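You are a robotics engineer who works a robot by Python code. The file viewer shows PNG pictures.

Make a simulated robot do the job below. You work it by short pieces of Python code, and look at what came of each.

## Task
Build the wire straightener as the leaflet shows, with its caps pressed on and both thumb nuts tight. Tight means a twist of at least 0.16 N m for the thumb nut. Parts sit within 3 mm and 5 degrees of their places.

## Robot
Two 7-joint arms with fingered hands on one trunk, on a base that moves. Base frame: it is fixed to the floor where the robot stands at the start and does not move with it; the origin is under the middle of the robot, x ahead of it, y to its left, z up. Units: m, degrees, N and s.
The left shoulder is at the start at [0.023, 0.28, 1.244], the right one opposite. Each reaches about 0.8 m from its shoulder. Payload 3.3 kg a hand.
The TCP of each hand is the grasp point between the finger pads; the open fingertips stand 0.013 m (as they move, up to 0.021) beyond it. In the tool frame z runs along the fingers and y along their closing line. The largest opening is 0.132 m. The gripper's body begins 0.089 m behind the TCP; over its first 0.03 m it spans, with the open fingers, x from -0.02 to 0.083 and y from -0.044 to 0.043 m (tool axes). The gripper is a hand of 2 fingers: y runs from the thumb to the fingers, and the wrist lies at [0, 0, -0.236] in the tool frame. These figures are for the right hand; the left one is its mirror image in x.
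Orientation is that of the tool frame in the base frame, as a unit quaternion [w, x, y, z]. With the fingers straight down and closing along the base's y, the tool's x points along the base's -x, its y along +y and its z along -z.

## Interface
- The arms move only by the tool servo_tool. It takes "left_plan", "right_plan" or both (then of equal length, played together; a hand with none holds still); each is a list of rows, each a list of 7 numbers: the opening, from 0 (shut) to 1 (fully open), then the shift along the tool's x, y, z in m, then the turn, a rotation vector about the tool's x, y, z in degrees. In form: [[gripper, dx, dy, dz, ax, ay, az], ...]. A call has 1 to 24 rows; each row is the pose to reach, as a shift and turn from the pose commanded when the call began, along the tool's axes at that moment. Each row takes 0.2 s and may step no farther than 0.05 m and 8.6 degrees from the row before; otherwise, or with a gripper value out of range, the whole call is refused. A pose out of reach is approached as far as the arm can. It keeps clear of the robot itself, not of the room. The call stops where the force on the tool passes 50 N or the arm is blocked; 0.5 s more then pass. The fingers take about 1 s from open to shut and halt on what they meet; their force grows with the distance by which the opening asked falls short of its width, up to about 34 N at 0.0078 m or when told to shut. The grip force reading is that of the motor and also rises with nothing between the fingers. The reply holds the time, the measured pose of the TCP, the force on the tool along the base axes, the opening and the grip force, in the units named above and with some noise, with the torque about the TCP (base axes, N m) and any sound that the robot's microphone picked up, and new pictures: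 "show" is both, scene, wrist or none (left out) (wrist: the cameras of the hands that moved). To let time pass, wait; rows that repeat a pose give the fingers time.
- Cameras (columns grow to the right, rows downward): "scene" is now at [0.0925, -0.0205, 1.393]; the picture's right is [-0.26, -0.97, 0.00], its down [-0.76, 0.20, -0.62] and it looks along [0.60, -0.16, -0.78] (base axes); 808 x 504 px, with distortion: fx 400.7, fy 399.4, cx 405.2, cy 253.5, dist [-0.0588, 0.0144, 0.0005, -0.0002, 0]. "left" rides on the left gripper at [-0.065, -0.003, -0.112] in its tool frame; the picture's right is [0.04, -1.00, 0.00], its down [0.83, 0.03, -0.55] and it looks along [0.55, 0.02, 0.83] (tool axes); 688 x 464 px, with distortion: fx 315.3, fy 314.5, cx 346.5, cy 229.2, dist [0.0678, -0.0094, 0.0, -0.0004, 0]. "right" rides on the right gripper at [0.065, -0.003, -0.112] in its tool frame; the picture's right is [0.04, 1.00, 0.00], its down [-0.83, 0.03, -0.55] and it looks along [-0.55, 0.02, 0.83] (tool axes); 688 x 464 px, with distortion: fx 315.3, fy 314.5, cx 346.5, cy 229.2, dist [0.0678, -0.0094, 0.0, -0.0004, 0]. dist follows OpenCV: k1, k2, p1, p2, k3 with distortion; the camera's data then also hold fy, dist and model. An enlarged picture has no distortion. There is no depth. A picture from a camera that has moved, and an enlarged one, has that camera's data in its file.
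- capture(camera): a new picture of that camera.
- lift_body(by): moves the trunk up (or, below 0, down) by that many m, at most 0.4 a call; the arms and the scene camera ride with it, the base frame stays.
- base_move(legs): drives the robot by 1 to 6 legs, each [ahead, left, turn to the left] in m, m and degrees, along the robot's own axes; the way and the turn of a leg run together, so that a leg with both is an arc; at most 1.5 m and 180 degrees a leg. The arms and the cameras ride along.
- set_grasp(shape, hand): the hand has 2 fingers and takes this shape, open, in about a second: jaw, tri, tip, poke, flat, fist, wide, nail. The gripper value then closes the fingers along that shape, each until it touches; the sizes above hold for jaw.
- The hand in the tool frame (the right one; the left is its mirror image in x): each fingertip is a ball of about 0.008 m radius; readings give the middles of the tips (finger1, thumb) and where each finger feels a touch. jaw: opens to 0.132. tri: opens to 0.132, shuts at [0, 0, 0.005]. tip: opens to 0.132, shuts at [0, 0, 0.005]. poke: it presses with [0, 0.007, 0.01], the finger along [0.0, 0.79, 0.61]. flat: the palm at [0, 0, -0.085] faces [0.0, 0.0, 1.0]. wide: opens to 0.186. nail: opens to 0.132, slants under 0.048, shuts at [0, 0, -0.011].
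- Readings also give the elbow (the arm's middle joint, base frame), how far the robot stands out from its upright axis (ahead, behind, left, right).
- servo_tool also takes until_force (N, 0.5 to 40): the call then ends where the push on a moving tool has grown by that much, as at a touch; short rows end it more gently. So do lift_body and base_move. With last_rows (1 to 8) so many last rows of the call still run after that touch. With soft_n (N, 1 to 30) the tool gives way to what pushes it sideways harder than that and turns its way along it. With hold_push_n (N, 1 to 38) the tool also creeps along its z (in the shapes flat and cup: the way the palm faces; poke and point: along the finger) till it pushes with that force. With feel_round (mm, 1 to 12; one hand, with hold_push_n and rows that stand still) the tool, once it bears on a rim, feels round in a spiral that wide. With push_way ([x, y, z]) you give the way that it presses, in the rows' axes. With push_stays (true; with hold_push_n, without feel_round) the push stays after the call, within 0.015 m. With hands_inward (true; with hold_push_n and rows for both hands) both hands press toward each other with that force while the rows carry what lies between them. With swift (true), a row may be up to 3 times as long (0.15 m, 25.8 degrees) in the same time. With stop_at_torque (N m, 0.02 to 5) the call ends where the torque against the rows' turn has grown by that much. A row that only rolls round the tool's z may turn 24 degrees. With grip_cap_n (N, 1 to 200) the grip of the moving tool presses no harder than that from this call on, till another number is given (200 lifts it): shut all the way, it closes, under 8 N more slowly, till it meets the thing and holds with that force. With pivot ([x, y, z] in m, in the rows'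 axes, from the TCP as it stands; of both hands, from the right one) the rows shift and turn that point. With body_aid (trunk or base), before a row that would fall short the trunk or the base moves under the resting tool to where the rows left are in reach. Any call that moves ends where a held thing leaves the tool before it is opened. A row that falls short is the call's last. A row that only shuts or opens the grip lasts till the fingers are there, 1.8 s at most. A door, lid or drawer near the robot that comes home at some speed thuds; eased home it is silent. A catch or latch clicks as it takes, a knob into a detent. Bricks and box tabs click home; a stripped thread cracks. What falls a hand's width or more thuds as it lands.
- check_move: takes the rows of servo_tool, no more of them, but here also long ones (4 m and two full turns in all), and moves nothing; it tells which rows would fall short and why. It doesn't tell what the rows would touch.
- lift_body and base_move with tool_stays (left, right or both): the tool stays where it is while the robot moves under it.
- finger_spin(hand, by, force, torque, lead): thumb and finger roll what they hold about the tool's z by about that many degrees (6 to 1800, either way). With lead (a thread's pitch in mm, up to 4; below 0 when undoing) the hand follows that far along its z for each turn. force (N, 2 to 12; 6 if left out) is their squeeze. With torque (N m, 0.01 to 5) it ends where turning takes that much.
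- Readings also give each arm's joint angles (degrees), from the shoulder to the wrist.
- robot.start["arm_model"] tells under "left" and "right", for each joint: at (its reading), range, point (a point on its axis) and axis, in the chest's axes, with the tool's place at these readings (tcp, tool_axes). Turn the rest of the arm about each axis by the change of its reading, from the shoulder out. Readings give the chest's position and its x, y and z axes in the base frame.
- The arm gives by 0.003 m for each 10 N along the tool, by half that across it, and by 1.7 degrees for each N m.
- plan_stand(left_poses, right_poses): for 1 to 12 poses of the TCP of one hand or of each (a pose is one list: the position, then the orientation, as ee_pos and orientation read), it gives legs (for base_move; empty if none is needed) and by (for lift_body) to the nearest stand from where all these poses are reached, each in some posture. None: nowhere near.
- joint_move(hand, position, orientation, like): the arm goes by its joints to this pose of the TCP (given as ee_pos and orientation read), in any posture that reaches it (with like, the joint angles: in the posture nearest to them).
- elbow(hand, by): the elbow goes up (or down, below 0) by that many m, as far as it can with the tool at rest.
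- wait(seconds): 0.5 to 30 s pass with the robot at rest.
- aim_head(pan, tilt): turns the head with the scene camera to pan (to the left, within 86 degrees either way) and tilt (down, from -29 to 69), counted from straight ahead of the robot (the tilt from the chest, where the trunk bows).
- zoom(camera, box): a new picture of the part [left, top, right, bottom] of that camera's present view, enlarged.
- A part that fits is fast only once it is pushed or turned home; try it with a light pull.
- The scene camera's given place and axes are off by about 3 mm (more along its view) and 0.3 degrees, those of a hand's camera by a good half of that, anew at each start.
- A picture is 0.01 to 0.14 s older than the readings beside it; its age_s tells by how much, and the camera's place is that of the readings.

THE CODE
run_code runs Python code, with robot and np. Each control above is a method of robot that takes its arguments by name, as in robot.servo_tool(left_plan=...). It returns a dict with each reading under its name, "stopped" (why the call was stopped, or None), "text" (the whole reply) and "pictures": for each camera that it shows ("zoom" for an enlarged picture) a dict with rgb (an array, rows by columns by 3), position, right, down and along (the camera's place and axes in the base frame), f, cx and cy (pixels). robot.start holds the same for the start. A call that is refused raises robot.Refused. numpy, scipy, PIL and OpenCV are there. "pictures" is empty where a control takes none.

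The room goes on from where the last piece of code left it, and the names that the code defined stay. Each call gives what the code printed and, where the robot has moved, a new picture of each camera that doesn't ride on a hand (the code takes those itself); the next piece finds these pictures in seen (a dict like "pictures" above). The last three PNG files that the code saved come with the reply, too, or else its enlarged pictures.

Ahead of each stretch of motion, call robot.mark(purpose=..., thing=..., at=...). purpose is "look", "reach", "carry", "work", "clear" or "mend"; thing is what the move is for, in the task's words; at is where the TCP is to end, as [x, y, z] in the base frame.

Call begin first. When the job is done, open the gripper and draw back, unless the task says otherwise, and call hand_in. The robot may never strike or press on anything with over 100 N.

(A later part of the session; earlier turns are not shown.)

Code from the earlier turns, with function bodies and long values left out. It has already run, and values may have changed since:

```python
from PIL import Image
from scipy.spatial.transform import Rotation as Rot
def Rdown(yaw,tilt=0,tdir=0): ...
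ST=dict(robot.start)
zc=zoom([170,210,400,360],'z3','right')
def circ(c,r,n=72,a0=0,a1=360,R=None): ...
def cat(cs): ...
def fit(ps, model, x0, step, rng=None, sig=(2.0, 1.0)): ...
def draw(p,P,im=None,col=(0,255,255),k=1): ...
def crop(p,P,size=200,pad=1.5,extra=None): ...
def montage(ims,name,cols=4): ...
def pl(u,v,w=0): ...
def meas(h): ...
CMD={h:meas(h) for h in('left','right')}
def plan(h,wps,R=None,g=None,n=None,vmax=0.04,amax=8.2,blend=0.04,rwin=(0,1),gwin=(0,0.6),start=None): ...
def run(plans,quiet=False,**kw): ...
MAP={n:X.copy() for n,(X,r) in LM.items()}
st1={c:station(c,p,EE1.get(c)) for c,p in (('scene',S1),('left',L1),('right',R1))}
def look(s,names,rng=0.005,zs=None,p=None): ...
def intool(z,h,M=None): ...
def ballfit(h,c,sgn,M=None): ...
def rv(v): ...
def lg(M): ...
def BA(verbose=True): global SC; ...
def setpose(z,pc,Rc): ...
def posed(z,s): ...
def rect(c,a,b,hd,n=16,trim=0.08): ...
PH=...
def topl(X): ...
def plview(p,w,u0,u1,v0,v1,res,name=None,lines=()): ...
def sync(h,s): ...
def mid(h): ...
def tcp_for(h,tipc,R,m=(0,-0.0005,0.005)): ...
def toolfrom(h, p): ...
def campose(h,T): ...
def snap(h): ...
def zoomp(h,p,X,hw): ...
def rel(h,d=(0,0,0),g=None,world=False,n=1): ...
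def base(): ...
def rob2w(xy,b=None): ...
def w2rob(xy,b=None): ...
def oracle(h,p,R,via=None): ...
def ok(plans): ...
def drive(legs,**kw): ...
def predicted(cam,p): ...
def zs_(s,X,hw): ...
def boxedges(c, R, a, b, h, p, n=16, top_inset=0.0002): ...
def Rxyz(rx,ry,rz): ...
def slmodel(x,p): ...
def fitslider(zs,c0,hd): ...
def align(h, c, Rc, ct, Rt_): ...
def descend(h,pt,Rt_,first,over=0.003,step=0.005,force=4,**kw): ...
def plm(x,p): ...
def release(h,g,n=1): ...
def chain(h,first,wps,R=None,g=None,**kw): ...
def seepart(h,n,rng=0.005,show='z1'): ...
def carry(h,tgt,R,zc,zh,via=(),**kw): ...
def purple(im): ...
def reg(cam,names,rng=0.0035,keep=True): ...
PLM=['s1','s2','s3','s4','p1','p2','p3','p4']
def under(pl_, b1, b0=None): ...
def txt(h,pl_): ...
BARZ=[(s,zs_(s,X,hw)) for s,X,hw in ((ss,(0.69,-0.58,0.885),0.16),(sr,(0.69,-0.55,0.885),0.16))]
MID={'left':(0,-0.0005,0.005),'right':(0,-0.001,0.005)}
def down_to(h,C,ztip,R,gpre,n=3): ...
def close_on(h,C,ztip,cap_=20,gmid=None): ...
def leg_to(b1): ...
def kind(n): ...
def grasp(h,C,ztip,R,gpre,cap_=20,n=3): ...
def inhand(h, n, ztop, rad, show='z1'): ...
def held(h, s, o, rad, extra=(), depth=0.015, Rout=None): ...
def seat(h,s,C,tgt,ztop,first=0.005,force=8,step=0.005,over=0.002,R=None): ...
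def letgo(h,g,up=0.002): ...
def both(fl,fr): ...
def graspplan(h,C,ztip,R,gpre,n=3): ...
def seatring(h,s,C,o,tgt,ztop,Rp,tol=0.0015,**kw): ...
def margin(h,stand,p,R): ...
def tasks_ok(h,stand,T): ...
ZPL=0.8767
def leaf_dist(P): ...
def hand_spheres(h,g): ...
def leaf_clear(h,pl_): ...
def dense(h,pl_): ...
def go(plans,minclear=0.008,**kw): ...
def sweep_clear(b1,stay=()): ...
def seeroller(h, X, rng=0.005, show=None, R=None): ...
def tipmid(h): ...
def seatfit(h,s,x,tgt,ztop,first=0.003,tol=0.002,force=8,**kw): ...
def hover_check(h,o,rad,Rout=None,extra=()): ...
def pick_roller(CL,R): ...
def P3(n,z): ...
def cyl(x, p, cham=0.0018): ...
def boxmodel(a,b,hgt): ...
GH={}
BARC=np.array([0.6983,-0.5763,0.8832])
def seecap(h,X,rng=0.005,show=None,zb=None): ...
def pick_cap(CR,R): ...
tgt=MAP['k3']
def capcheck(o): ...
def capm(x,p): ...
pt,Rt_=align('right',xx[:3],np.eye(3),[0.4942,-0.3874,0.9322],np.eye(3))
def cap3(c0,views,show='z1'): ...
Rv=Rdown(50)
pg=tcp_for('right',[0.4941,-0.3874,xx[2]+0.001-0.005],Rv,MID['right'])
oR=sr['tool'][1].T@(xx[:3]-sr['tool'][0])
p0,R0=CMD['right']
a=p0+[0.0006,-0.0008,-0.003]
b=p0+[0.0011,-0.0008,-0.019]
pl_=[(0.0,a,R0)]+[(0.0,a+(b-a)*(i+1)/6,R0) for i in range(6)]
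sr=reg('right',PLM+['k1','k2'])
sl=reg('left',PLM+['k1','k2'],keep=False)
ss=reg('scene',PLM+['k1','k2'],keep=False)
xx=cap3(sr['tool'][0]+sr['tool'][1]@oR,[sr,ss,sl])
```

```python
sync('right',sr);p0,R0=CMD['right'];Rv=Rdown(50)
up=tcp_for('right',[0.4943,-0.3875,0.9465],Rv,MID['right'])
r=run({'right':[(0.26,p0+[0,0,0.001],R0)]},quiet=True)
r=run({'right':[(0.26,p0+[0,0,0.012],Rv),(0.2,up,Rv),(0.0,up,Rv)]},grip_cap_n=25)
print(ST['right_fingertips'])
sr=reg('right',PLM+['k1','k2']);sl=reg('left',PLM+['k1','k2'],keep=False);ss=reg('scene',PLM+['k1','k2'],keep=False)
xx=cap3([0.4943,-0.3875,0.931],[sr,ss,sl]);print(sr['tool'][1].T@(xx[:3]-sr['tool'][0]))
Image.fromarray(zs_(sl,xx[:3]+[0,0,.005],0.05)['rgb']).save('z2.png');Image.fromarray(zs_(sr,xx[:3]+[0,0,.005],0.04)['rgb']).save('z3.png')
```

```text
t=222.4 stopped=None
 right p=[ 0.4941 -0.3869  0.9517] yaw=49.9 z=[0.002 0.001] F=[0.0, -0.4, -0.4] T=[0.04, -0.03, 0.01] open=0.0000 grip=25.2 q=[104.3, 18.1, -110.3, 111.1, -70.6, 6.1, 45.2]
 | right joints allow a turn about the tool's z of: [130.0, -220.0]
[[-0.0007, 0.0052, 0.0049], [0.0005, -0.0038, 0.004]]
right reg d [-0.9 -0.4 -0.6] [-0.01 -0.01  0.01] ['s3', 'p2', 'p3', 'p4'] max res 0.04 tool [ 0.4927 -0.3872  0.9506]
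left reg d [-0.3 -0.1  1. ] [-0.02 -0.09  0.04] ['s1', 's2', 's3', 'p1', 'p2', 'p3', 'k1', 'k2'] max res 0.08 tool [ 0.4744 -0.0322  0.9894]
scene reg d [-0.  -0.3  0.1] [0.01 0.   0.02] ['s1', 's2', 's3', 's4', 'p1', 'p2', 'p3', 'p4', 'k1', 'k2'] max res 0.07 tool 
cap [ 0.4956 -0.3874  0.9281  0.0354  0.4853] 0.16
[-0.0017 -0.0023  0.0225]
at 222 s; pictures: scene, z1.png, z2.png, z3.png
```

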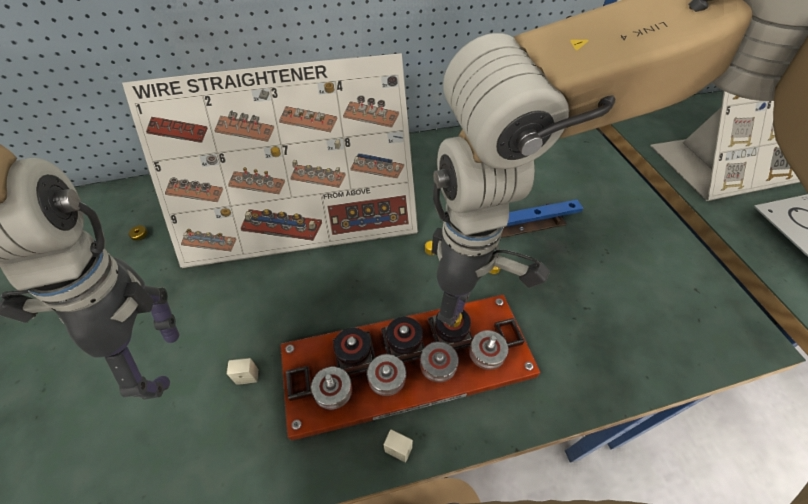

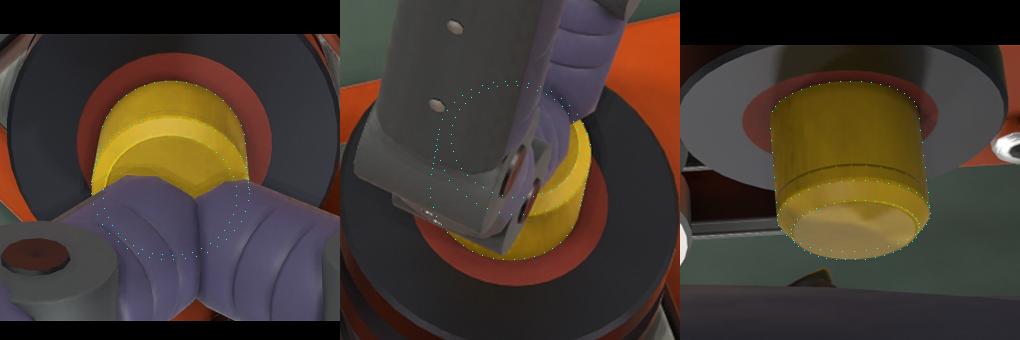

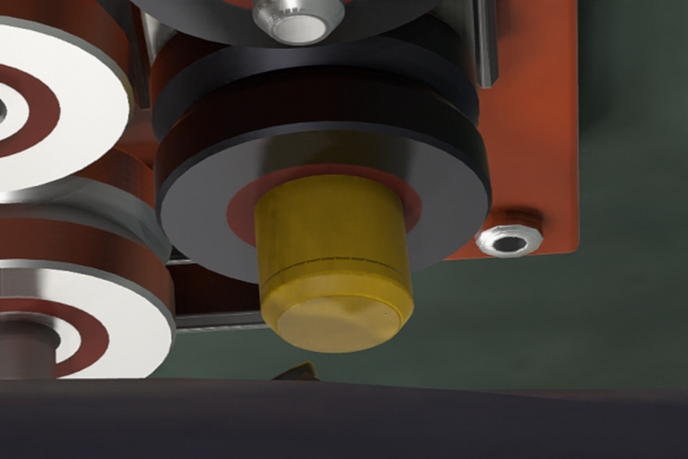

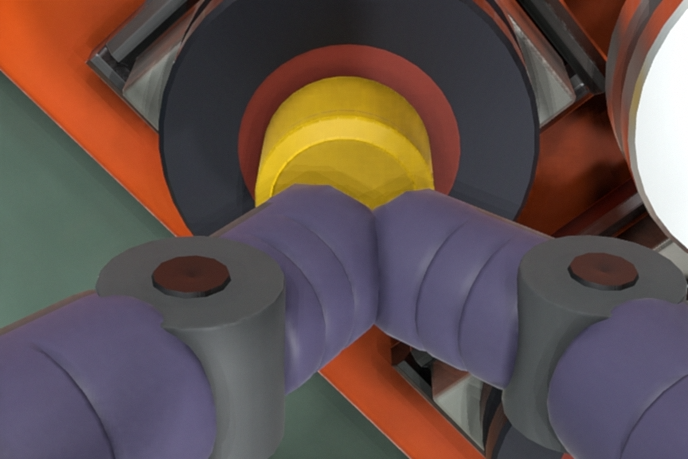

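```python
sync('right',sr)
def press(h,c,R,force=25,n=6):
    m=np.mean(ST[h+'_fingertips'],0);pg=np.array([c[0],c[1],c[2]+0.0085+0.002])-R.apply(m)
    go({h:plan(h,[pg],R,0.0,n=2)},quiet=True)
    return run({h:rel(h,(0,0,0),n=n)},hold_push_n=force)
r=press('right',xx[:3],Rv)
print(ST['right_fingertips'])
sl=reg('left',PLM+['k1','k2'],keep=False);ss=reg('scene',PLM+['k1','k2'],keep=False);sr=reg('right',PLM+['k1','k2'])
xx=cap3(xx[:3],[sr,ss,sl])
```

```text
t=224.5 stopped=None
 right p=[ 0.4971 -0.387   0.9422] yaw=49.9 z=[ 0.003 -0.003] F=[-2.8, -1.7, 24.8] T=[-0.04, 0.05, 0.01] open=0.0000 grip=25.1 q=[102.9, 17.8, -111.0, 109.1, -70.0, 5.1, 43.5]
 | right joints allow a turn about the tool's z of: [130.0, -220.0]
 | heard: snap
[[-0.0007, 0.0052, 0.0049], [0.0001, -0.0032, 0.0042]]
left reg d [-0.6 -0.1  0.5] [ 0.05 -0.07  0.  ] ['s1', 's2', 's3', 'p1', 'p2', 'p3', 'k1', 'k2'] max res 0.09 tool [ 0.4738 -0.032   0.9892]
scene reg d [-0.1 -0.2  0.1] [ 0.01 -0.01  0.02] ['s1', 's2', 's3', 's4', 'p1', 'p2', 'p3', 'p4', 'k1', 'k2'] max res 0.08 tool 
right reg d [-0.9 -0.1  0. ] [ 0.05  0.02 -0.03] ['s3', 'p2', 'p3', 'p4'] max res 0.06 tool [ 0.4958 -0.3874  0.9419]
cap [ 0.4956 -0.3872  0.9283 -0.7597  0.2561] 0.16
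at 225 s; pictures: scene, z1.png
```

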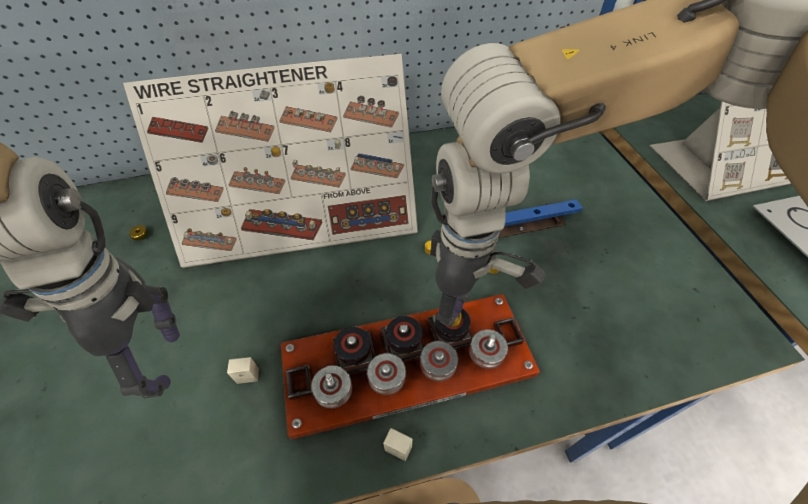

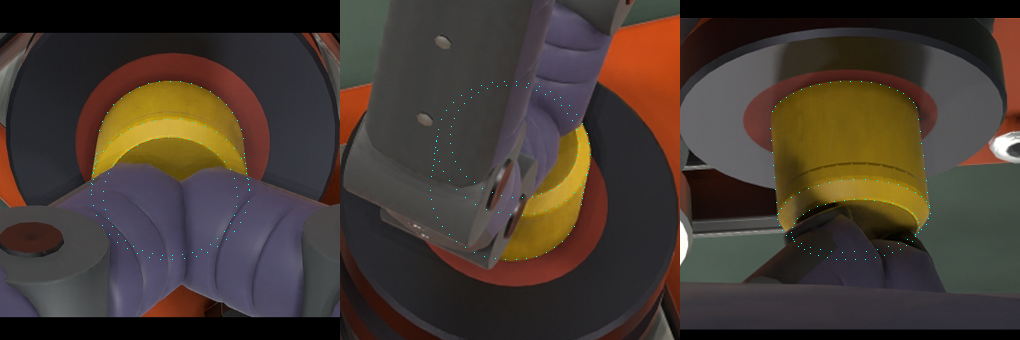

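```python
def unload_est(h,s):
    sync(h,s);p,R=CMD[h];F=np.array(ST[h+'_wrist_force']);CMD[h]=(p-F/np.array([5000,5000,2450.]),R)
unload_est('right',sr)
ZCA=0.8705
RgR=Rdown(45);pgR=tcp_for('right',[*MAP['cap2'][:2],ZCA],RgR,MID['right']);p0=CMD['right'][0]
robot.mark(purpose='reach',thing='cap',at=[float(v) for v in pgR])
r=go({'right':plan('right',[[p0[0],p0[1],0.968],[pgR[0]-0.01,pgR[1]+0.01,0.95],pgR+[0,0,0.026]],RgR,0.26,gwin=(0.25,0.8),blend=0.025,vmax=0.04)})
CR,_=seecap('right',[*MAP['cap2'][:2],0.8741])
def pick_cap(CR,R):
    r=go({'right':graspplan('right',CR,ZCA,R,0.23)},grip_cap_n=14)
    _,o=seecap('right',np.r_[tipmid('right')[:2],0.8741],0.003)
    assert 0.013<ST['right_opening']<0.023
    return o
oR=pick_cap(CR,RgR)
tgt=MAP['k2'];Rp=Rdown(45)
robot.mark(purpose='carry',thing='cap',at=[float(tgt[0]),float(tgt[1]),0.93])
hov=np.array([tgt[0],tgt[1],tgt[2]+0.008+0.0154])-Rp.apply(oR)
r=carry('right',hov,Rp,0.962,hov[2])
def views3():
    return [reg('right',PLM+['k1','k2']),reg('scene',PLM+['k1','k2'],keep=False),reg('left',PLM+['k1'],keep=False)]
vs=views3();sr=vs[0]
xx=cap3(sr['tool'][0]+sr['tool'][1]@oR,vs);oR=sr['tool'][1].T@(xx[:3]-sr['tool'][0]);print(oR,ST['right_fingertips'],'pin',tgt)
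```

```text
t=226.4 stopped=None
 right p=[ 0.6079 -0.4962  0.9012] yaw=45.4 z=[-0.006  0.004] F=[-0.1, 0.1, 0.3] T=[-0.03, -0.05, 0.05] open=0.0338 grip=0.1 q=[100.1, 24.5, -124.7, 79.8, -61.0, 13.9, 14.0]
 | right joints allow a turn about the tool's z of: [170.0, -190.0]
cap seen [ 0.6066 -0.496   0.8741] scale 0.996 score 0.23 in tool [ 0.16 -0.5  27.03]
t=228.4 stopped=None
 right p=[ 0.6063 -0.4953  0.8771] yaw=45.0 z=[0.001 0.003] F=[0.2, -1.2, 0.3] T=[0.03, 0.02, -0.02] open=0.0193 grip=13.6 q=[96.6, 24.0, -125.0, 78.2, -58.6, 11.4, 14.1]
 | right_touch: [[-0.0003, 0.0111, 0.0032], [-0.001, -0.0106, 0.0037]]
 | right joints allow a turn about the tool's z of: [170.0, -190.0]
cap seen [ 0.6069 -0.4948  0.8741] scale 1.005 score 0.20 in tool [-0.83 -0.37  1.88]
t=231.1 stopped=None
 right p=[ 0.4899 -0.3148  0.9475] yaw=45.0 z=[-0.001 -0.003] F=[-0.3, -0.2, -0.6] T=[0.0, 0.0, -0.01] open=0.0186 grip=13.9 q=[103.1, 4.3, -108.9, 100.5, -70.3, 8.9, 54.0]
 | right_touch: [[0.0, 0.0105, 0.004], [-0.0002, -0.0099, 0.0042]]
 | right joints allow a turn about the tool's z of: [120.0, -240.0]
right reg d [-0.  -0.2 -0.6] [ 0.05 -0.02 -0.02] ['s1', 'p1', 'p2', 'p3'] max res 0.18 tool [ 0.489  -0.315   0.9466]
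scene reg d [-0.  -0.2  0. ] [ 0.   -0.    0.01] ['s1', 's2', 's3', 's4', 'p1', 'p2', 'p3', 'p4', 'k1'] max res 0.07 tool 
left reg d [-0.3 -0.5 -0.3] [ 0.04 -0.04  0.01] ['s1', 's2', 's3', 'p1', 'p2', 'p3', 'k1'] max res 0.09 tool [ 0.4744 -0.0317  0.9893]
cap [ 0.4895 -0.3157  0.9465  1.3298  1.634 ] 0.2
[ 0.0001 -0.0008  0.0001] [[0.0001, 0.0151, 0.0035], [0.0006, -0.0165, 0.0038]] pin [ 0.4914 -0.3161  0.9233]
at 231 s; pictures: scene, z1.png
```

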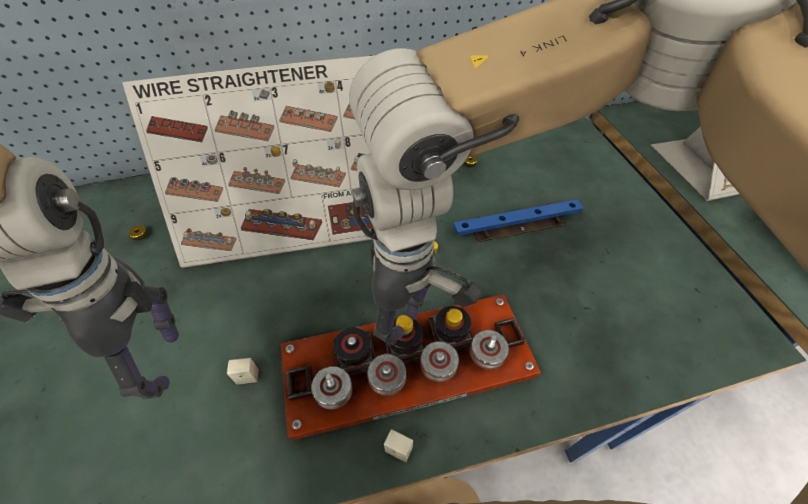

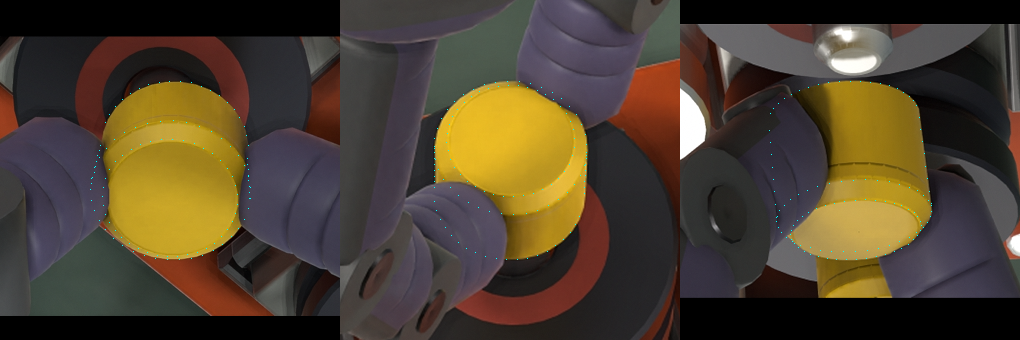

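```python
sync('right',sr)
pt,Rt_=align('right',xx[:3],Rxyz(xx[3]*.5,xx[4]*.5,0),[tgt[0],tgt[1],0.9282],np.eye(3))
r=descend('right',pt,Rt_,0.005,over=0.010,step=0.004,force=20)
vs=views3();sr=vs[0]
xx=cap3(sr['tool'][0]+sr['tool'][1]@oR,vs);print(sr['tool'][1].T@(xx[:3]-sr['tool'][0]),ST['right_fingertips'])
```

```text
t=233.6 stopped=stopped in row 8 (right hand): the force on the tool changed by as much as was asked; the commanded pose now lies on the row's line, as far along as the tool got
 right p=[ 0.4926 -0.3156  0.9273] yaw=44.9 z=[ 0.012 -0.019] F=[-0.8, 0.1, 3.7] T=[-0.01, -0.01, 0.03] open=0.0188 grip=14.0 q=[101.4, 2.6, -112.1, 98.7, -68.2, 6.8, 53.6]
 | right_touch: [[-0.0006, 0.0115, 0.0033], [-0.0007, -0.0098, 0.0033]]
 | right joints allow a turn about the tool's z of: [120.0, -240.0]
 | heard: snap
 | stopped in row 8 (right hand): the force on the tool changed by as much as was asked; the commanded pose now lies on the row's line, as far along as the tool got
  z left to go: -1.0 mm
right reg d [-0.8 -0.4  0.2] [-0.04  0.02 -0.  ] ['p1', 'p2', 'p3'] max res 0.05 tool [ 0.4918 -0.3163  0.9277]
scene reg d [ 0.1 -0.3  0.1] [0.01 0.01 0.03] ['s1', 's2', 's3', 's4', 'p1', 'p2', 'p3', 'p4', 'k1'] max res 0.08 tool 
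left reg d [-0.6 -0.2 -0.7] [-0.04 -0.09  0.08] ['s1', 's2', 'p1', 'p2', 'p3', 'k1'] max res 0.13 tool [ 0.4741 -0.0315  0.9889]
cap [ 0.492  -0.3161  0.9287 -0.2065  0.3903] 0.22
[-0.0002  0.     -0.001 ] [[0.0001, 0.0151, 0.0035], [0.0006, -0.0165, 0.0038]]
at 234 s; pictures: scene, z1.png
```

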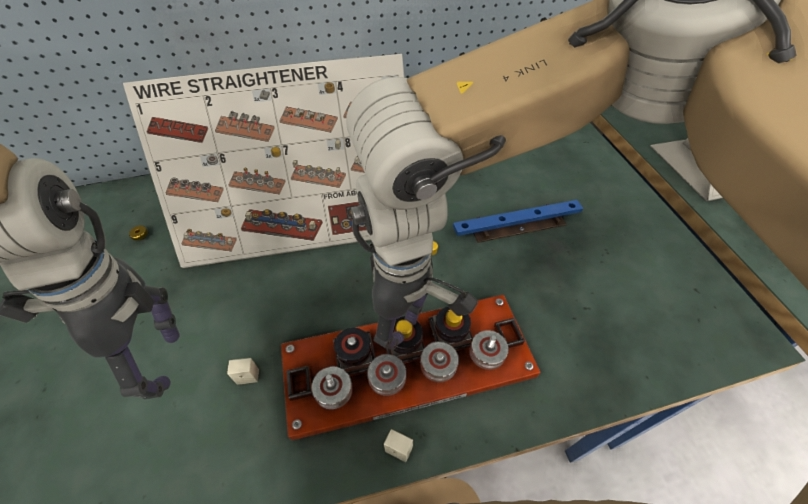

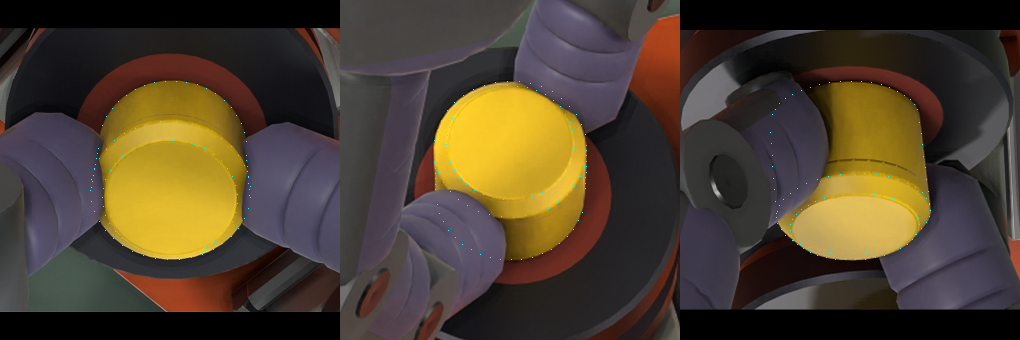

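```python
robot.mark(purpose='clear',thing='cap',at=[0.492,-0.316,0.965])
sync('right',sr)
letgo('right',0.255,0.002)
RgR=Rdown(12,12,12);pgR=tcp_for('right',[*MAP['cap1'][:2],ZCA],RgR,MID['right']);p0=CMD['right'][0]
robot.mark(purpose='reach',thing='cap',at=[float(v) for v in pgR])
r=go({'right':plan('right',[[p0[0],p0[1],0.968],[pgR[0]-0.03,pgR[1]+0.01,0.945],pgR+[-0.004,0,0.026]],RgR,0.26,rwin=(0.2,0.95),blend=0.025,vmax=0.042)})
CR,_=seecap('right',[*MAP['cap1'][:2],0.8741])
oR=pick_cap(CR,RgR)
tgt=MAP['k1'];Rp=Rdown(20,12,20)
robot.mark(purpose='carry',thing='cap',at=[float(tgt[0]),float(tgt[1]),0.93])
hov=np.array([tgt[0],tgt[1],tgt[2]+0.008+0.0154])-Rp.apply(oR)
r=carry('right',hov,Rp,0.966,hov[2])
def views3():
    return [reg('right',PLM),reg('scene',PLM,keep=False),reg('left',PLM,keep=False)]
vs=views3();sr=vs[0]
xx=cap3(sr['tool'][0]+sr['tool'][1]@oR,vs);oR=sr['tool'][1].T@(xx[:3]-sr['tool'][0]);print(oR,ST['right_fingertips'],'pin',tgt)
```

```text
t=237.1 stopped=None
 right p=[ 0.663  -0.401   0.8997] yaw=12.0 z=[0.207 0.044] F=[0.0, -0.3, 0.5] T=[0.01, 0.0, 0.01] open=0.0354 grip=0.1 q=[94.5, 13.1, -117.1, 70.8, -58.4, 2.3, 51.5]
 | right joints allow a turn about the tool's z of: [140.0, -240.0]
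cap seen [ 0.6671 -0.4011  0.8741] scale 0.996 score 0.24 in tool [ 1.8  -1.68 26.02]
t=239.2 stopped=None
 right p=[ 0.6662 -0.4023  0.8759] yaw=12.0 z=[0.207 0.044] F=[0.6, 0.0, 0.8] T=[0.0, 0.03, 0.0] open=0.0182 grip=13.6 q=[91.3, 12.0, -118.1, 67.1, -56.0, 1.7, 49.7]
 | right_touch: [[-0.0004, 0.0115, 0.004], [-0.0003, -0.0103, 0.0046]]
 | right joints allow a turn about the tool's z of: [150.0, -240.0]
cap seen [ 0.6682 -0.4008  0.8741] scale 1.011 score 0.20 in tool [-2.28  0.08  1.82]
t=241.4 stopped=None
 right p=[ 0.4871 -0.2422  0.9515] yaw=20.2 z=[0.189 0.074] F=[-0.3, -0.1, -0.8] T=[0.03, -0.03, 0.02] open=0.0180 grip=14.1 q=[102.9, -6.5, -107.3, 100.9, -69.3, -3.5, 90.2]
 | right_touch: [[-0.0002, 0.0107, 0.0036], [-0.0002, -0.0105, 0.0042]]
 | right joints allow a turn about the tool's z of: [80.0, -160.0]
right reg d [-0.4  0.1 -0.8] [-0.01 -0.02 -0.03] ['s1', 'p1'] max res 0.03 tool [ 0.486  -0.2428  0.95  ]
scene reg d [ 0.  -0.4  0.1] [ 0.02 -0.    0.03] ['s1', 's2', 's3', 's4', 'p3', 'p4'] max res 0.05 tool 
left reg d [-0.9 -0.4  0. ] [ 0.01 -0.04  0.02] ['s1', 's2', 's3', 'p1', 'p2'] max res 0.09 tool [ 0.4747 -0.0319  0.9891]
cap [ 0.4878 -0.2426  0.9498  3.5512  1.7478] 0.18
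[-0.0017 -0.0004  0.0005] [[0.0003, 0.0157, 0.0046], [0.0001, -0.0159, 0.0033]] pin [ 0.4882 -0.2433  0.9233]
at 241 s; pictures: scene, z1.png
```

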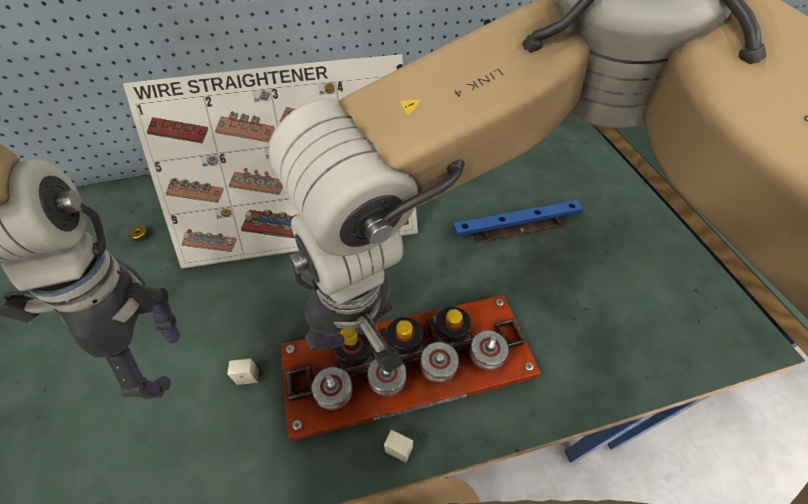

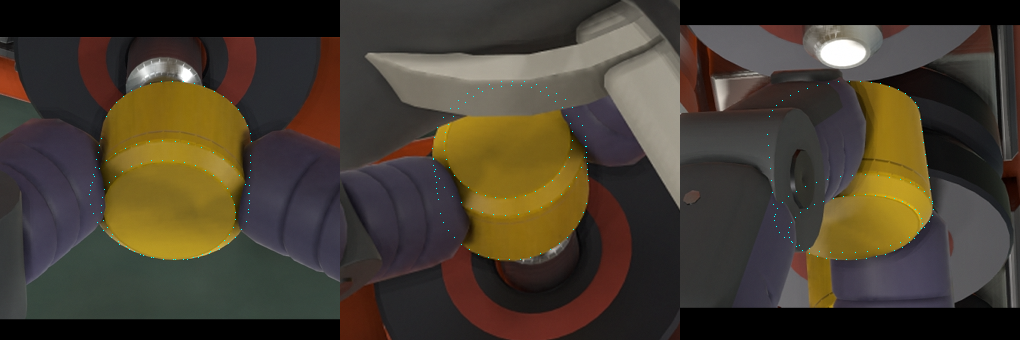

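```python
sync('right',sr)
Rc=Rxyz(xx[3],xx[4],0);cm=xx[:3]-Rc[:,2]*0.010
pt,Rt_=align('right',cm,Rxyz(xx[3]*.7,xx[4]*.7,0),[tgt[0],tgt[1],0.9282-0.010],np.eye(3))
r=descend('right',pt,Rt_,0.007,over=0.010,step=0.004,force=20)
vs=views3();sr=vs[0]
xx=cap3(sr['tool'][0]+sr['tool'][1]@oR,vs);print(sr['tool'][1].T@(xx[:3]-sr['tool'][0]),ST['right_fingertips'])
```

```text
t=244.0 stopped=stopped in row 9 (right hand): the force on the tool changed by as much as was asked; the commanded pose now lies on the row's line, as far along as the tool got
 right p=[ 0.4861 -0.2432  0.9276] yaw=20.2 z=[0.215 0.031] F=[0.2, -1.1, 3.6] T=[0.04, 0.01, -0.01] open=0.0186 grip=14.1 q=[100.3, -10.1, -110.0, 97.7, -70.0, -5.8, 90.3]
 | right_touch: [[0.0004, 0.0107, 0.0048], [0.0003, -0.0105, 0.0029]]
 | right joints allow a turn about the tool's z of: [80.0, -110.0]
 | heard: snap
 | stopped in row 9 (right hand): the force on the tool changed by as much as was asked; the commanded pose now lies on the row's line, as far along as the tool got
  z left to go: -0.7 mm
right reg d [ 0.4 -0.1 -0.1] [ 0.02 -0.04 -0.11] ['s1', 'p1', 'p2'] max res 0.03 tool [ 0.4864 -0.2429  0.9276]
scene reg d [ 0.  -0.6  0.2] [ 0.04 -0.    0.03] ['s1', 's2', 's3', 's4', 'p3', 'p4'] max res 0.06 tool 
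left reg d [-0.3 -0.3 -0.5] [ 0.01 -0.05  0.  ] ['s1', 's2', 's3', 'p1'] max res 0.05 tool [ 0.4743 -0.0314  0.9892]
cap [ 0.4882 -0.243   0.9286 -0.4226  0.1272] 0.18
[-0.0018 -0.0008 -0.0005] [[-0.0002, 0.0149, 0.0037], [0.0001, -0.0159, 0.0033]]
at 244 s; pictures: scene, z1.png
```

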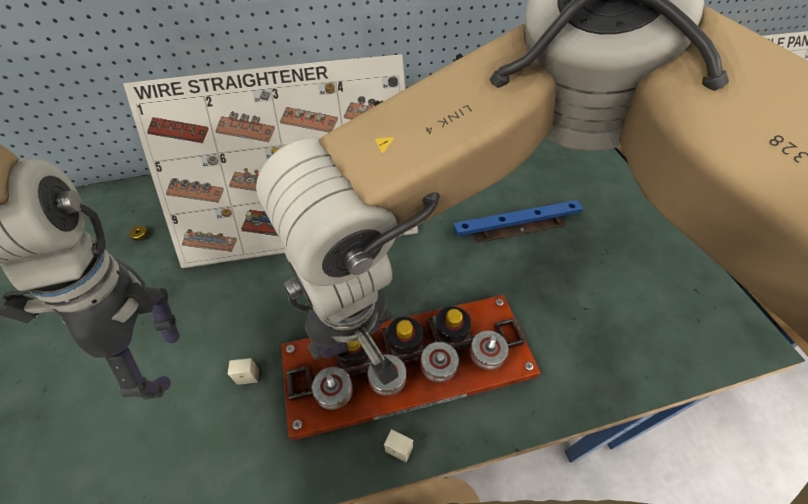

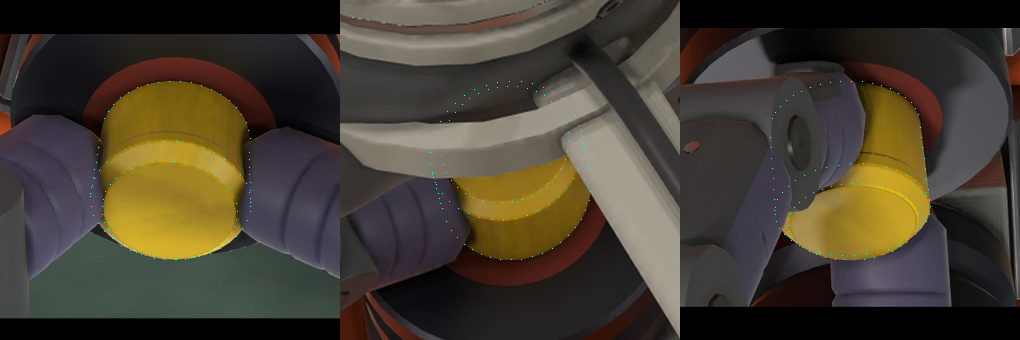

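```python
robot.mark(purpose='clear',thing='cap',at=[0.488,-0.243,0.97])
sync('right',sr);sync('left',vs[2])
letgo('right',0.255,0.002)
ZG=0.8885
RgR=Rdown(GH['g2'][2]+90);RgL=Rdown(GH['g1'][2]+90)
pgR=tcp_for('right',[*GH['g2'][:2],ZG],RgR,MID['right']);pgL=tcp_for('left',[*GH['g1'][:2],ZG],RgL,MID['left']);p0=CMD['right'][0]
robot.mark(purpose='reach',thing='guide blocks',at=[float(v) for v in pgR])
PL=both(lambda n:plan('left',[pgL+[0,0.005,0.075],pgL+[0,0,0.03]],RgL,0.32,n=n,rwin=(0,0.85),blend=0.04),
        lambda n:plan('right',[[p0[0],p0[1],0.978],[0.42,-0.29,0.978],[pgR[0],pgR[1],0.965],pgR+[0,0,0.03]],RgR,0.32,n=n,rwin=(0.08,0.92),blend=0.025,vmax=0.042,amax=8.5))
print(len(PL['left']))
r=go(PL)
def seeguide(h,c,hd,ztop=0.8987):
    p,T=snap(h);z=zoomp(h,p,[c[0],c[1],ztop-0.012],0.045);CMD[h]=T
    m=lambda x,p:boxedges([x[0],x[1],ztop],Rxyz(0,0,x[2]),.0298,.0198,0.04,p,top_inset=0)
    x,sc=fit(z,m,[c[0],c[1],hd],[3e-4,3e-4,1],rng=0.004,sig=(3.,1.5));C=np.array([x[0],x[1],ztop])
    print('guide',x,'score %.2f'%sc,'in tool',(T[1].inv().apply(C-T[0])*1000).round(2));return C,x[2],crop(z,m(x,z)[0],340,1.4)
CL,hL,i1=seeguide('left',GH['g1'],GH['g1'][2]);CR,hR,i2=seeguide('right',GH['g2'],GH['g2'][2]);montage([i1,i2],'z1',2)
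```

```text
19
t=249.4 stopped=None
 left p=[ 0.4922 -0.0874  0.925 ] yaw=176.1 z=[-0.002  0.   ] F=[0.3, -0.2, -0.4] T=[-0.01, -0.01, 0.01] open=0.0432 grip=0.0 q=[100.2, 13.6, -112.6, 102.4, -68.2, 4.6, 80.7]
 right p=[ 0.3535 -0.2838  0.9241] yaw=142.8 z=[-0.003 -0.003] F=[0.7, 0.5, 0.5] T=[0.02, 0.0, 0.02] open=0.0422 grip=0.2 q=[105.8, -11.3, -112.5, 121.3, -60.9, 0.2, -9.8]
 | left joints allow a turn about the tool's z of: [260.0, -90.0]
 | right joints allow a turn about the tool's z of: [180.0, -140.0]
guide [ 0.4929 -0.0872 86.1252] score 0.33 in tool [ 1.09 -0.85 25.79]
guide [ 0.3547 -0.2802 52.9677] score 0.35 in tool [-1.58 -4.07 24.95]
at 249 s; pictures: scene, z1.png
```

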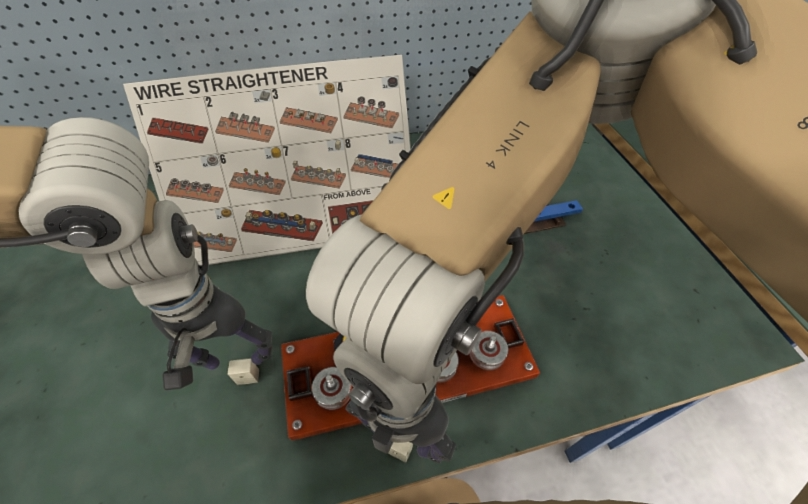

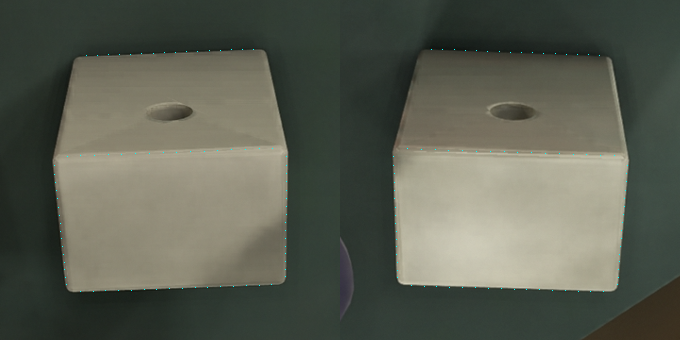

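```python
RgL=Rdown(hL+90);RgR=Rdown(hR+90)
r=go({'left':graspplan('left',CL,ZG,RgL,0.29),'right':graspplan('right',CR,ZG,RgR,0.29)},grip_cap_n=14)
oG={}
for h,C,hd in(('left',CL,hL),('right',CR,hR)):
    C2,hd2,im=seeguide(h,tipmid(h),hd);oG[h]=CMD[h][1].inv().apply(C2-CMD[h][0])
    assert 0.024<ST[h+'_opening']<0.032
GP={'left':pl(.025,.153),'right':pl(.025,-.153)};Rp=Rdown(PH+90)
hv={h:np.array([*GP[h][:2],0.8875+0.009+0.04])-Rp.apply(oG[h]) for h in GP}
robot.mark(purpose='carry',thing='guide blocks',at=[float(GP['right'][0]),float(GP['right'][1]),0.912])
a=CMD['left'][0];b=CMD['right'][0]
r=go(both(lambda n:plan('left',[[a[0],a[1],0.955],[hv['left'][0],hv['left'][1],0.955],hv['left']],Rp,n=n,rwin=(0.2,0.85),blend=0.025),
          lambda n:plan('right',[[b[0],b[1],0.992],[hv['right'][0],hv['right'][1]-0.003,0.992],hv['right']],Rp,n=n,rwin=(0.15,0.8),blend=0.03,vmax=0.045)))
def guidem(x,p): return boxedges(x[:3],Rxyz(*x[3:6]),.0298,.0198,0.04,p,top_inset=0)
def guidefit(h,views):
    s=views[h];c0=s['tool'][0]+s['tool'][1]@oG[h];zz=[zs_(v,c0-[0,0,0.018],0.05) for v in (s,views['scene'])]
    x,sc=fit(zz,guidem,np.r_[c0,0,0,PH],[4e-4,4e-4,4e-4,1,1,1],sig=(5.,2.5,1.2));R=Rxyz(*x[3:6])
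    print(h,'guide',x,round(sc,2),'expected',c0,'bottom in plate',(topl(x[:3]-R[:,2]*.04)*1000).round(1))
    return x,[crop(p,cat([guidem(x,p),rect(GP[h]+[0,0,0.010],.0314,.0214,PH,8)])[0],300,1.3) for p in zz]
VS={c:reg(c,PLM) for c in('left','right','scene')}
xL,i1=guidefit('left',VS);xR,i2=guidefit('right',VS);montage(i1+i2,'z1',4)
```

```text
t=251.4 stopped=None
 left p=[ 0.494  -0.0874  0.8924] yaw=176.1 z=[-0.002  0.   ] F=[0.9, 0.4, -1.0] T=[-0.02, 0.0, 0.02] open=0.0264 grip=14.1 q=[95.9, 12.7, -114.6, 99.1, -66.0, 1.3, 78.4]
 right p=[ 0.3553 -0.2808  0.894 ] yaw=143.1 z=[-0.004  0.001] F=[0.9, 0.8, 0.6] T=[0.0, 0.03, -0.01] open=0.0252 grip=13.6 q=[101.1, -12.8, -116.7, 117.8, -59.5, -4.0, -12.7]
 | left_touch: [[0.0003, 0.0159, 0.0055], [-0.0001, -0.0144, 0.0035]]
 | right_touch: [[0.0009, 0.0144, 0.0042], [0.0002, -0.0151, 0.0046]]
 | left joints allow a turn about the tool's z of: [260.0, -100.0]
 | right joints allow a turn about the tool's z of: [190.0, -80.0]
guide [ 0.4927 -0.0896 85.8268] score 0.32 in tool [-0.36  1.58 -6.21]
guide [ 0.355  -0.2799 53.0911] score 0.34 in tool [-0.66 -0.62 -4.89]
t=256.1 stopped=None
 left p=[ 0.4612 -0.163   0.9309] yaw=93.1 z=[0.001 0.001] F=[0.7, -0.2, -0.9] T=[0.02, -0.03, -0.02] open=0.0267 grip=13.9 q=[105.8, -1.7, -117.1, 102.7, -60.3, 8.8, 12.9]
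 right p=[ 0.4736 -0.4717  0.9306] yaw=92.8 z=[0. 0.] F=[0.9, -0.8, -0.8] T=[-0.02, -0.03, 0.02] open=0.0252 grip=13.8 q=[107.3, 32.3, -121.7, 122.5, -63.6, 0.0, -3.1]
 | left_touch: [[-0.0004, 0.0156, 0.0048], [0.0001, -0.0133, 0.0043]]
 | right_touch: [[-0.0003, 0.0145, 0.0053], [0.0007, -0.0145, 0.0042]]
 | left joints allow a turn about the tool's z of: [190.0, -160.0]
 | right joints allow a turn about the tool's z of: [170.0, -170.0]
left reg d [-0.6  0.1 -0.2] [ 0.02 -0.02  0.11] ['s1', 's2', 'p1', 'p2', 'p3'] max res 0.08 tool [ 0.4605 -0.1638  0.9301]
right reg d [-0.7 -1.2  0.2] [ 0.04  0.04 -0.04] ['s3', 's4', 'p3', 'p4'] max res 0.05 tool [ 0.4727 -0.473   0.9299]
scene reg d [ 0.  -0.3  0. ] [0.   0.   0.02] ['s1', 's3', 's4', 'p1', 'p2', 'p3'] max res 0.06 tool 
left guide [ 0.4587 -0.1627  0.9373 -0.6133 -1.5667  3.1085] 0.27 expected [ 0.4589 -0.1635  0.9363] bottom in plate [ 25.9 153.8  19.8]
right guide [ 0.4733 -0.473   0.936  -0.9044 -0.6952  2.6185] 0.34 expected [ 0.4733 -0.4723  0.9348] bottom in plate [  24.9 -157.    18.5]
at 256 s; pictures: scene, z1.png
```

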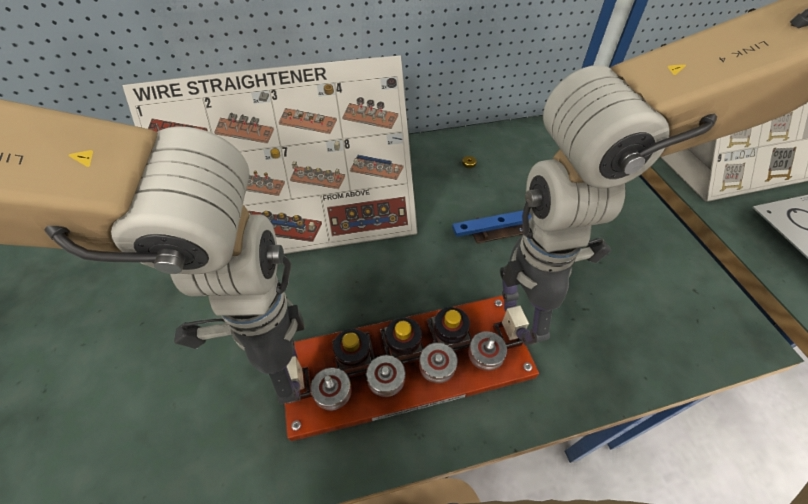

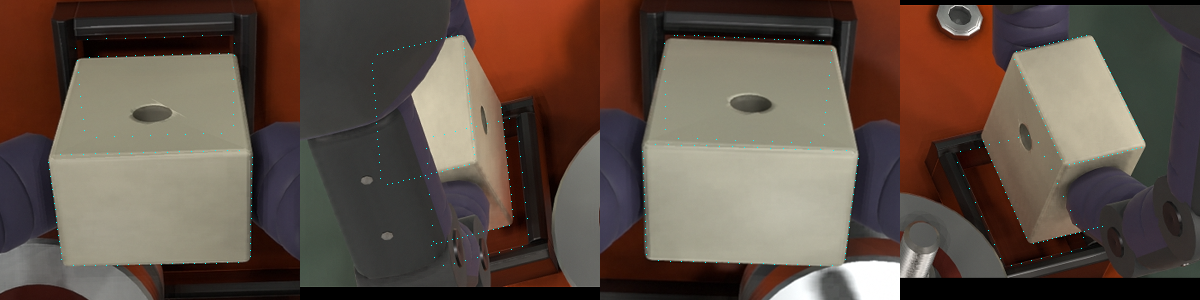

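```python
PLN={};goal={}
for h,x in(('left',xL),('right',xR)):
    sync(h,VS[h]);p0,R0=CMD[h]
    pt,Rt_=align(h,x[:3],Rxyz(*x[3:6]),[GP[h][0],GP[h][1],ZPL+0.04],Rxyz(0,0,PH));goal[h]=pt
    a=np.array([pt[0],pt[1],p0[2]-0.004]);e=pt-[0,0,0.0015];dv=(R0.inv()*Rt_).as_rotvec()
    PLN[h]=[(0.0,p0+(a-p0)*f,R0*Rot.from_rotvec(dv*f)) for f in(0.6,1)]+[(0.0,a+(e-a)*(i+1)/5,Rt_) for i in range(5)]
r=go(PLN,until_force=8)
print({h:round((meas(h)[0][2]-goal[h][2])*1000,1) for h in goal})
VS={c:reg(c,PLM) for c in('left','right','scene')}
def guidem(x,p): return boxedges(x[:3],Rxyz(*x[3:6]),.0298,.0198,0.04,{'position':np.array(x[:3])+[0,0,1]},top_inset=0)
xL,i1=guidefit('left',VS);xR,i2=guidefit('right',VS);montage(i1+i2,'z1',4)
```

```text
t=257.9 stopped=None
 left p=[ 0.4612 -0.1646  0.909 ] yaw=92.8 z=[-0.023  0.011] F=[0.3, -0.6, 2.3] T=[0.01, -0.04, 0.02] open=0.0265 grip=13.9 q=[102.7, -3.0, -119.0, 98.9, -59.4, 8.8, 10.3]
 right p=[ 0.4738 -0.4677  0.9107] yaw=93.2 z=[-0.009  0.014] F=[0.9, -0.6, 2.3] T=[0.0, -0.05, -0.01] open=0.0253 grip=13.7 q=[103.8, 31.5, -122.4, 119.8, -61.9, -2.0, -5.5]
 | left_touch: [[0.0001, 0.0164, 0.0036], [0.0002, -0.0144, 0.0038]]
 | right_touch: [[-0.0004, 0.0154, 0.0052], [-0.0001, -0.0149, 0.0043]]
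 | left joints allow a turn about the tool's z of: [160.0, -170.0]
 | right joints allow a turn about the tool's z of: [180.0, -170.0]
{'left': np.float64(-0.4), 'right': np.float64(0.1)}
left reg d [-0.4 -0.6  0.3] [ 0.01 -0.02 -0.01] ['s1', 's2', 'p1', 'p2'] max res 0.03 tool [ 0.4605 -0.1649  0.9093]
right reg d [-0.2 -0.9 -0.2] [ 0.    0.06 -0.04] ['s3', 's4', 'p3', 'p4'] max res 0.03 tool [ 0.4734 -0.4689  0.9103]
scene reg d [ 0.2 -0.3  0.1] [0.01 0.02 0.01] ['s1', 's4', 'p1', 'p2', 'p3'] max res 0.08 tool 
left guide [ 0.4587 -0.1639  0.9167 -1.1358 -0.1149  2.8273] 0.25 expected [ 0.4591 -0.1647  0.9156] bottom in plate [ 24.9 152.3  -0.8]
right guide [ 0.474  -0.4691  0.9166  0.848   0.4627  3.0568] 0.35 expected [ 0.474  -0.4682  0.9152] bottom in plate [  25.  -151.9   -0.9]
at 258 s; pictures: scene, z1.png
```

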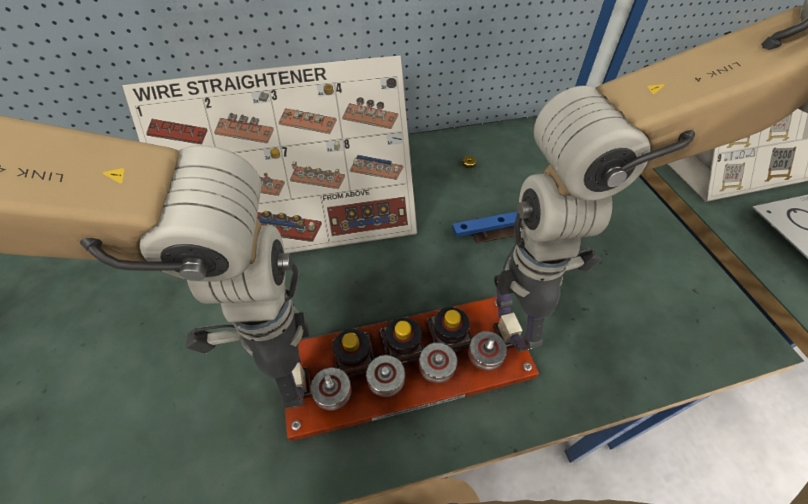

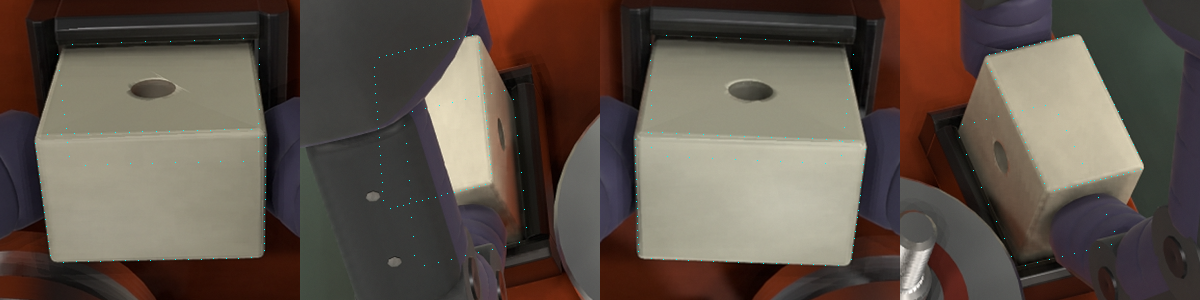

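```python
print(ST['chest position'])
zz=[BARZ[0][1],BARZ[1][1],posed(zc,st1['right'])]
def barm(x,p,L=None,W=None,Hh=None,rh=None):
    R=Rxyz(*x[3:6]);c=np.array(x[:3]);L,W,Hh,rh=(BARD if len(x)<7 else x[6:10])
    return cat([boxedges(c,R,W,L,Hh,p,24,0)]+[circ(c+R[:,1]*v,rh,28,R=R) for v in(-.108,-.036,.036,.108)])
x,sc=fit(zz,lambda x,p:barm(np.r_[BARC,0,0,2.75,x],p),[0.246,0.02,0.010,0.0065],[2e-3,1e-3,1e-3,3e-4],sig=(4.,2.,1.));print(x,sc)
x,sc=fit(zz,lambda y,p:barm(np.r_[y[:3],0,0,y[3:]],p),np.r_[BARC,2.75,x],[2e-4,2e-4,2e-4,.2,5e-4,3e-4,3e-4,1e-4],sig=(1.5,1.));print(x,sc)
BARD=x[4:].copy();BARC=x[:3].copy();BARH=x[3]
Image.fromarray(np.vstack([draw(p,barm(np.r_[BARC,0,0,BARH],p)[0])[100:400,:688] for p in zz[:1]]+[draw(zz[2],barm(np.r_[BARC,0,0,BARH],zz[2])[0])[40:200]])).save('z1.png')
```

```text
[0.1472, -0.2508, 1.2659]
[0.2525 0.0243 0.0097 0.0064] 0.2876839479304592
[ 0.6983 -0.5762  0.8831  2.7832  0.2524  0.0243  0.0097  0.0064] 0.288894616822934
at 258 s; pictures: z1.png
```

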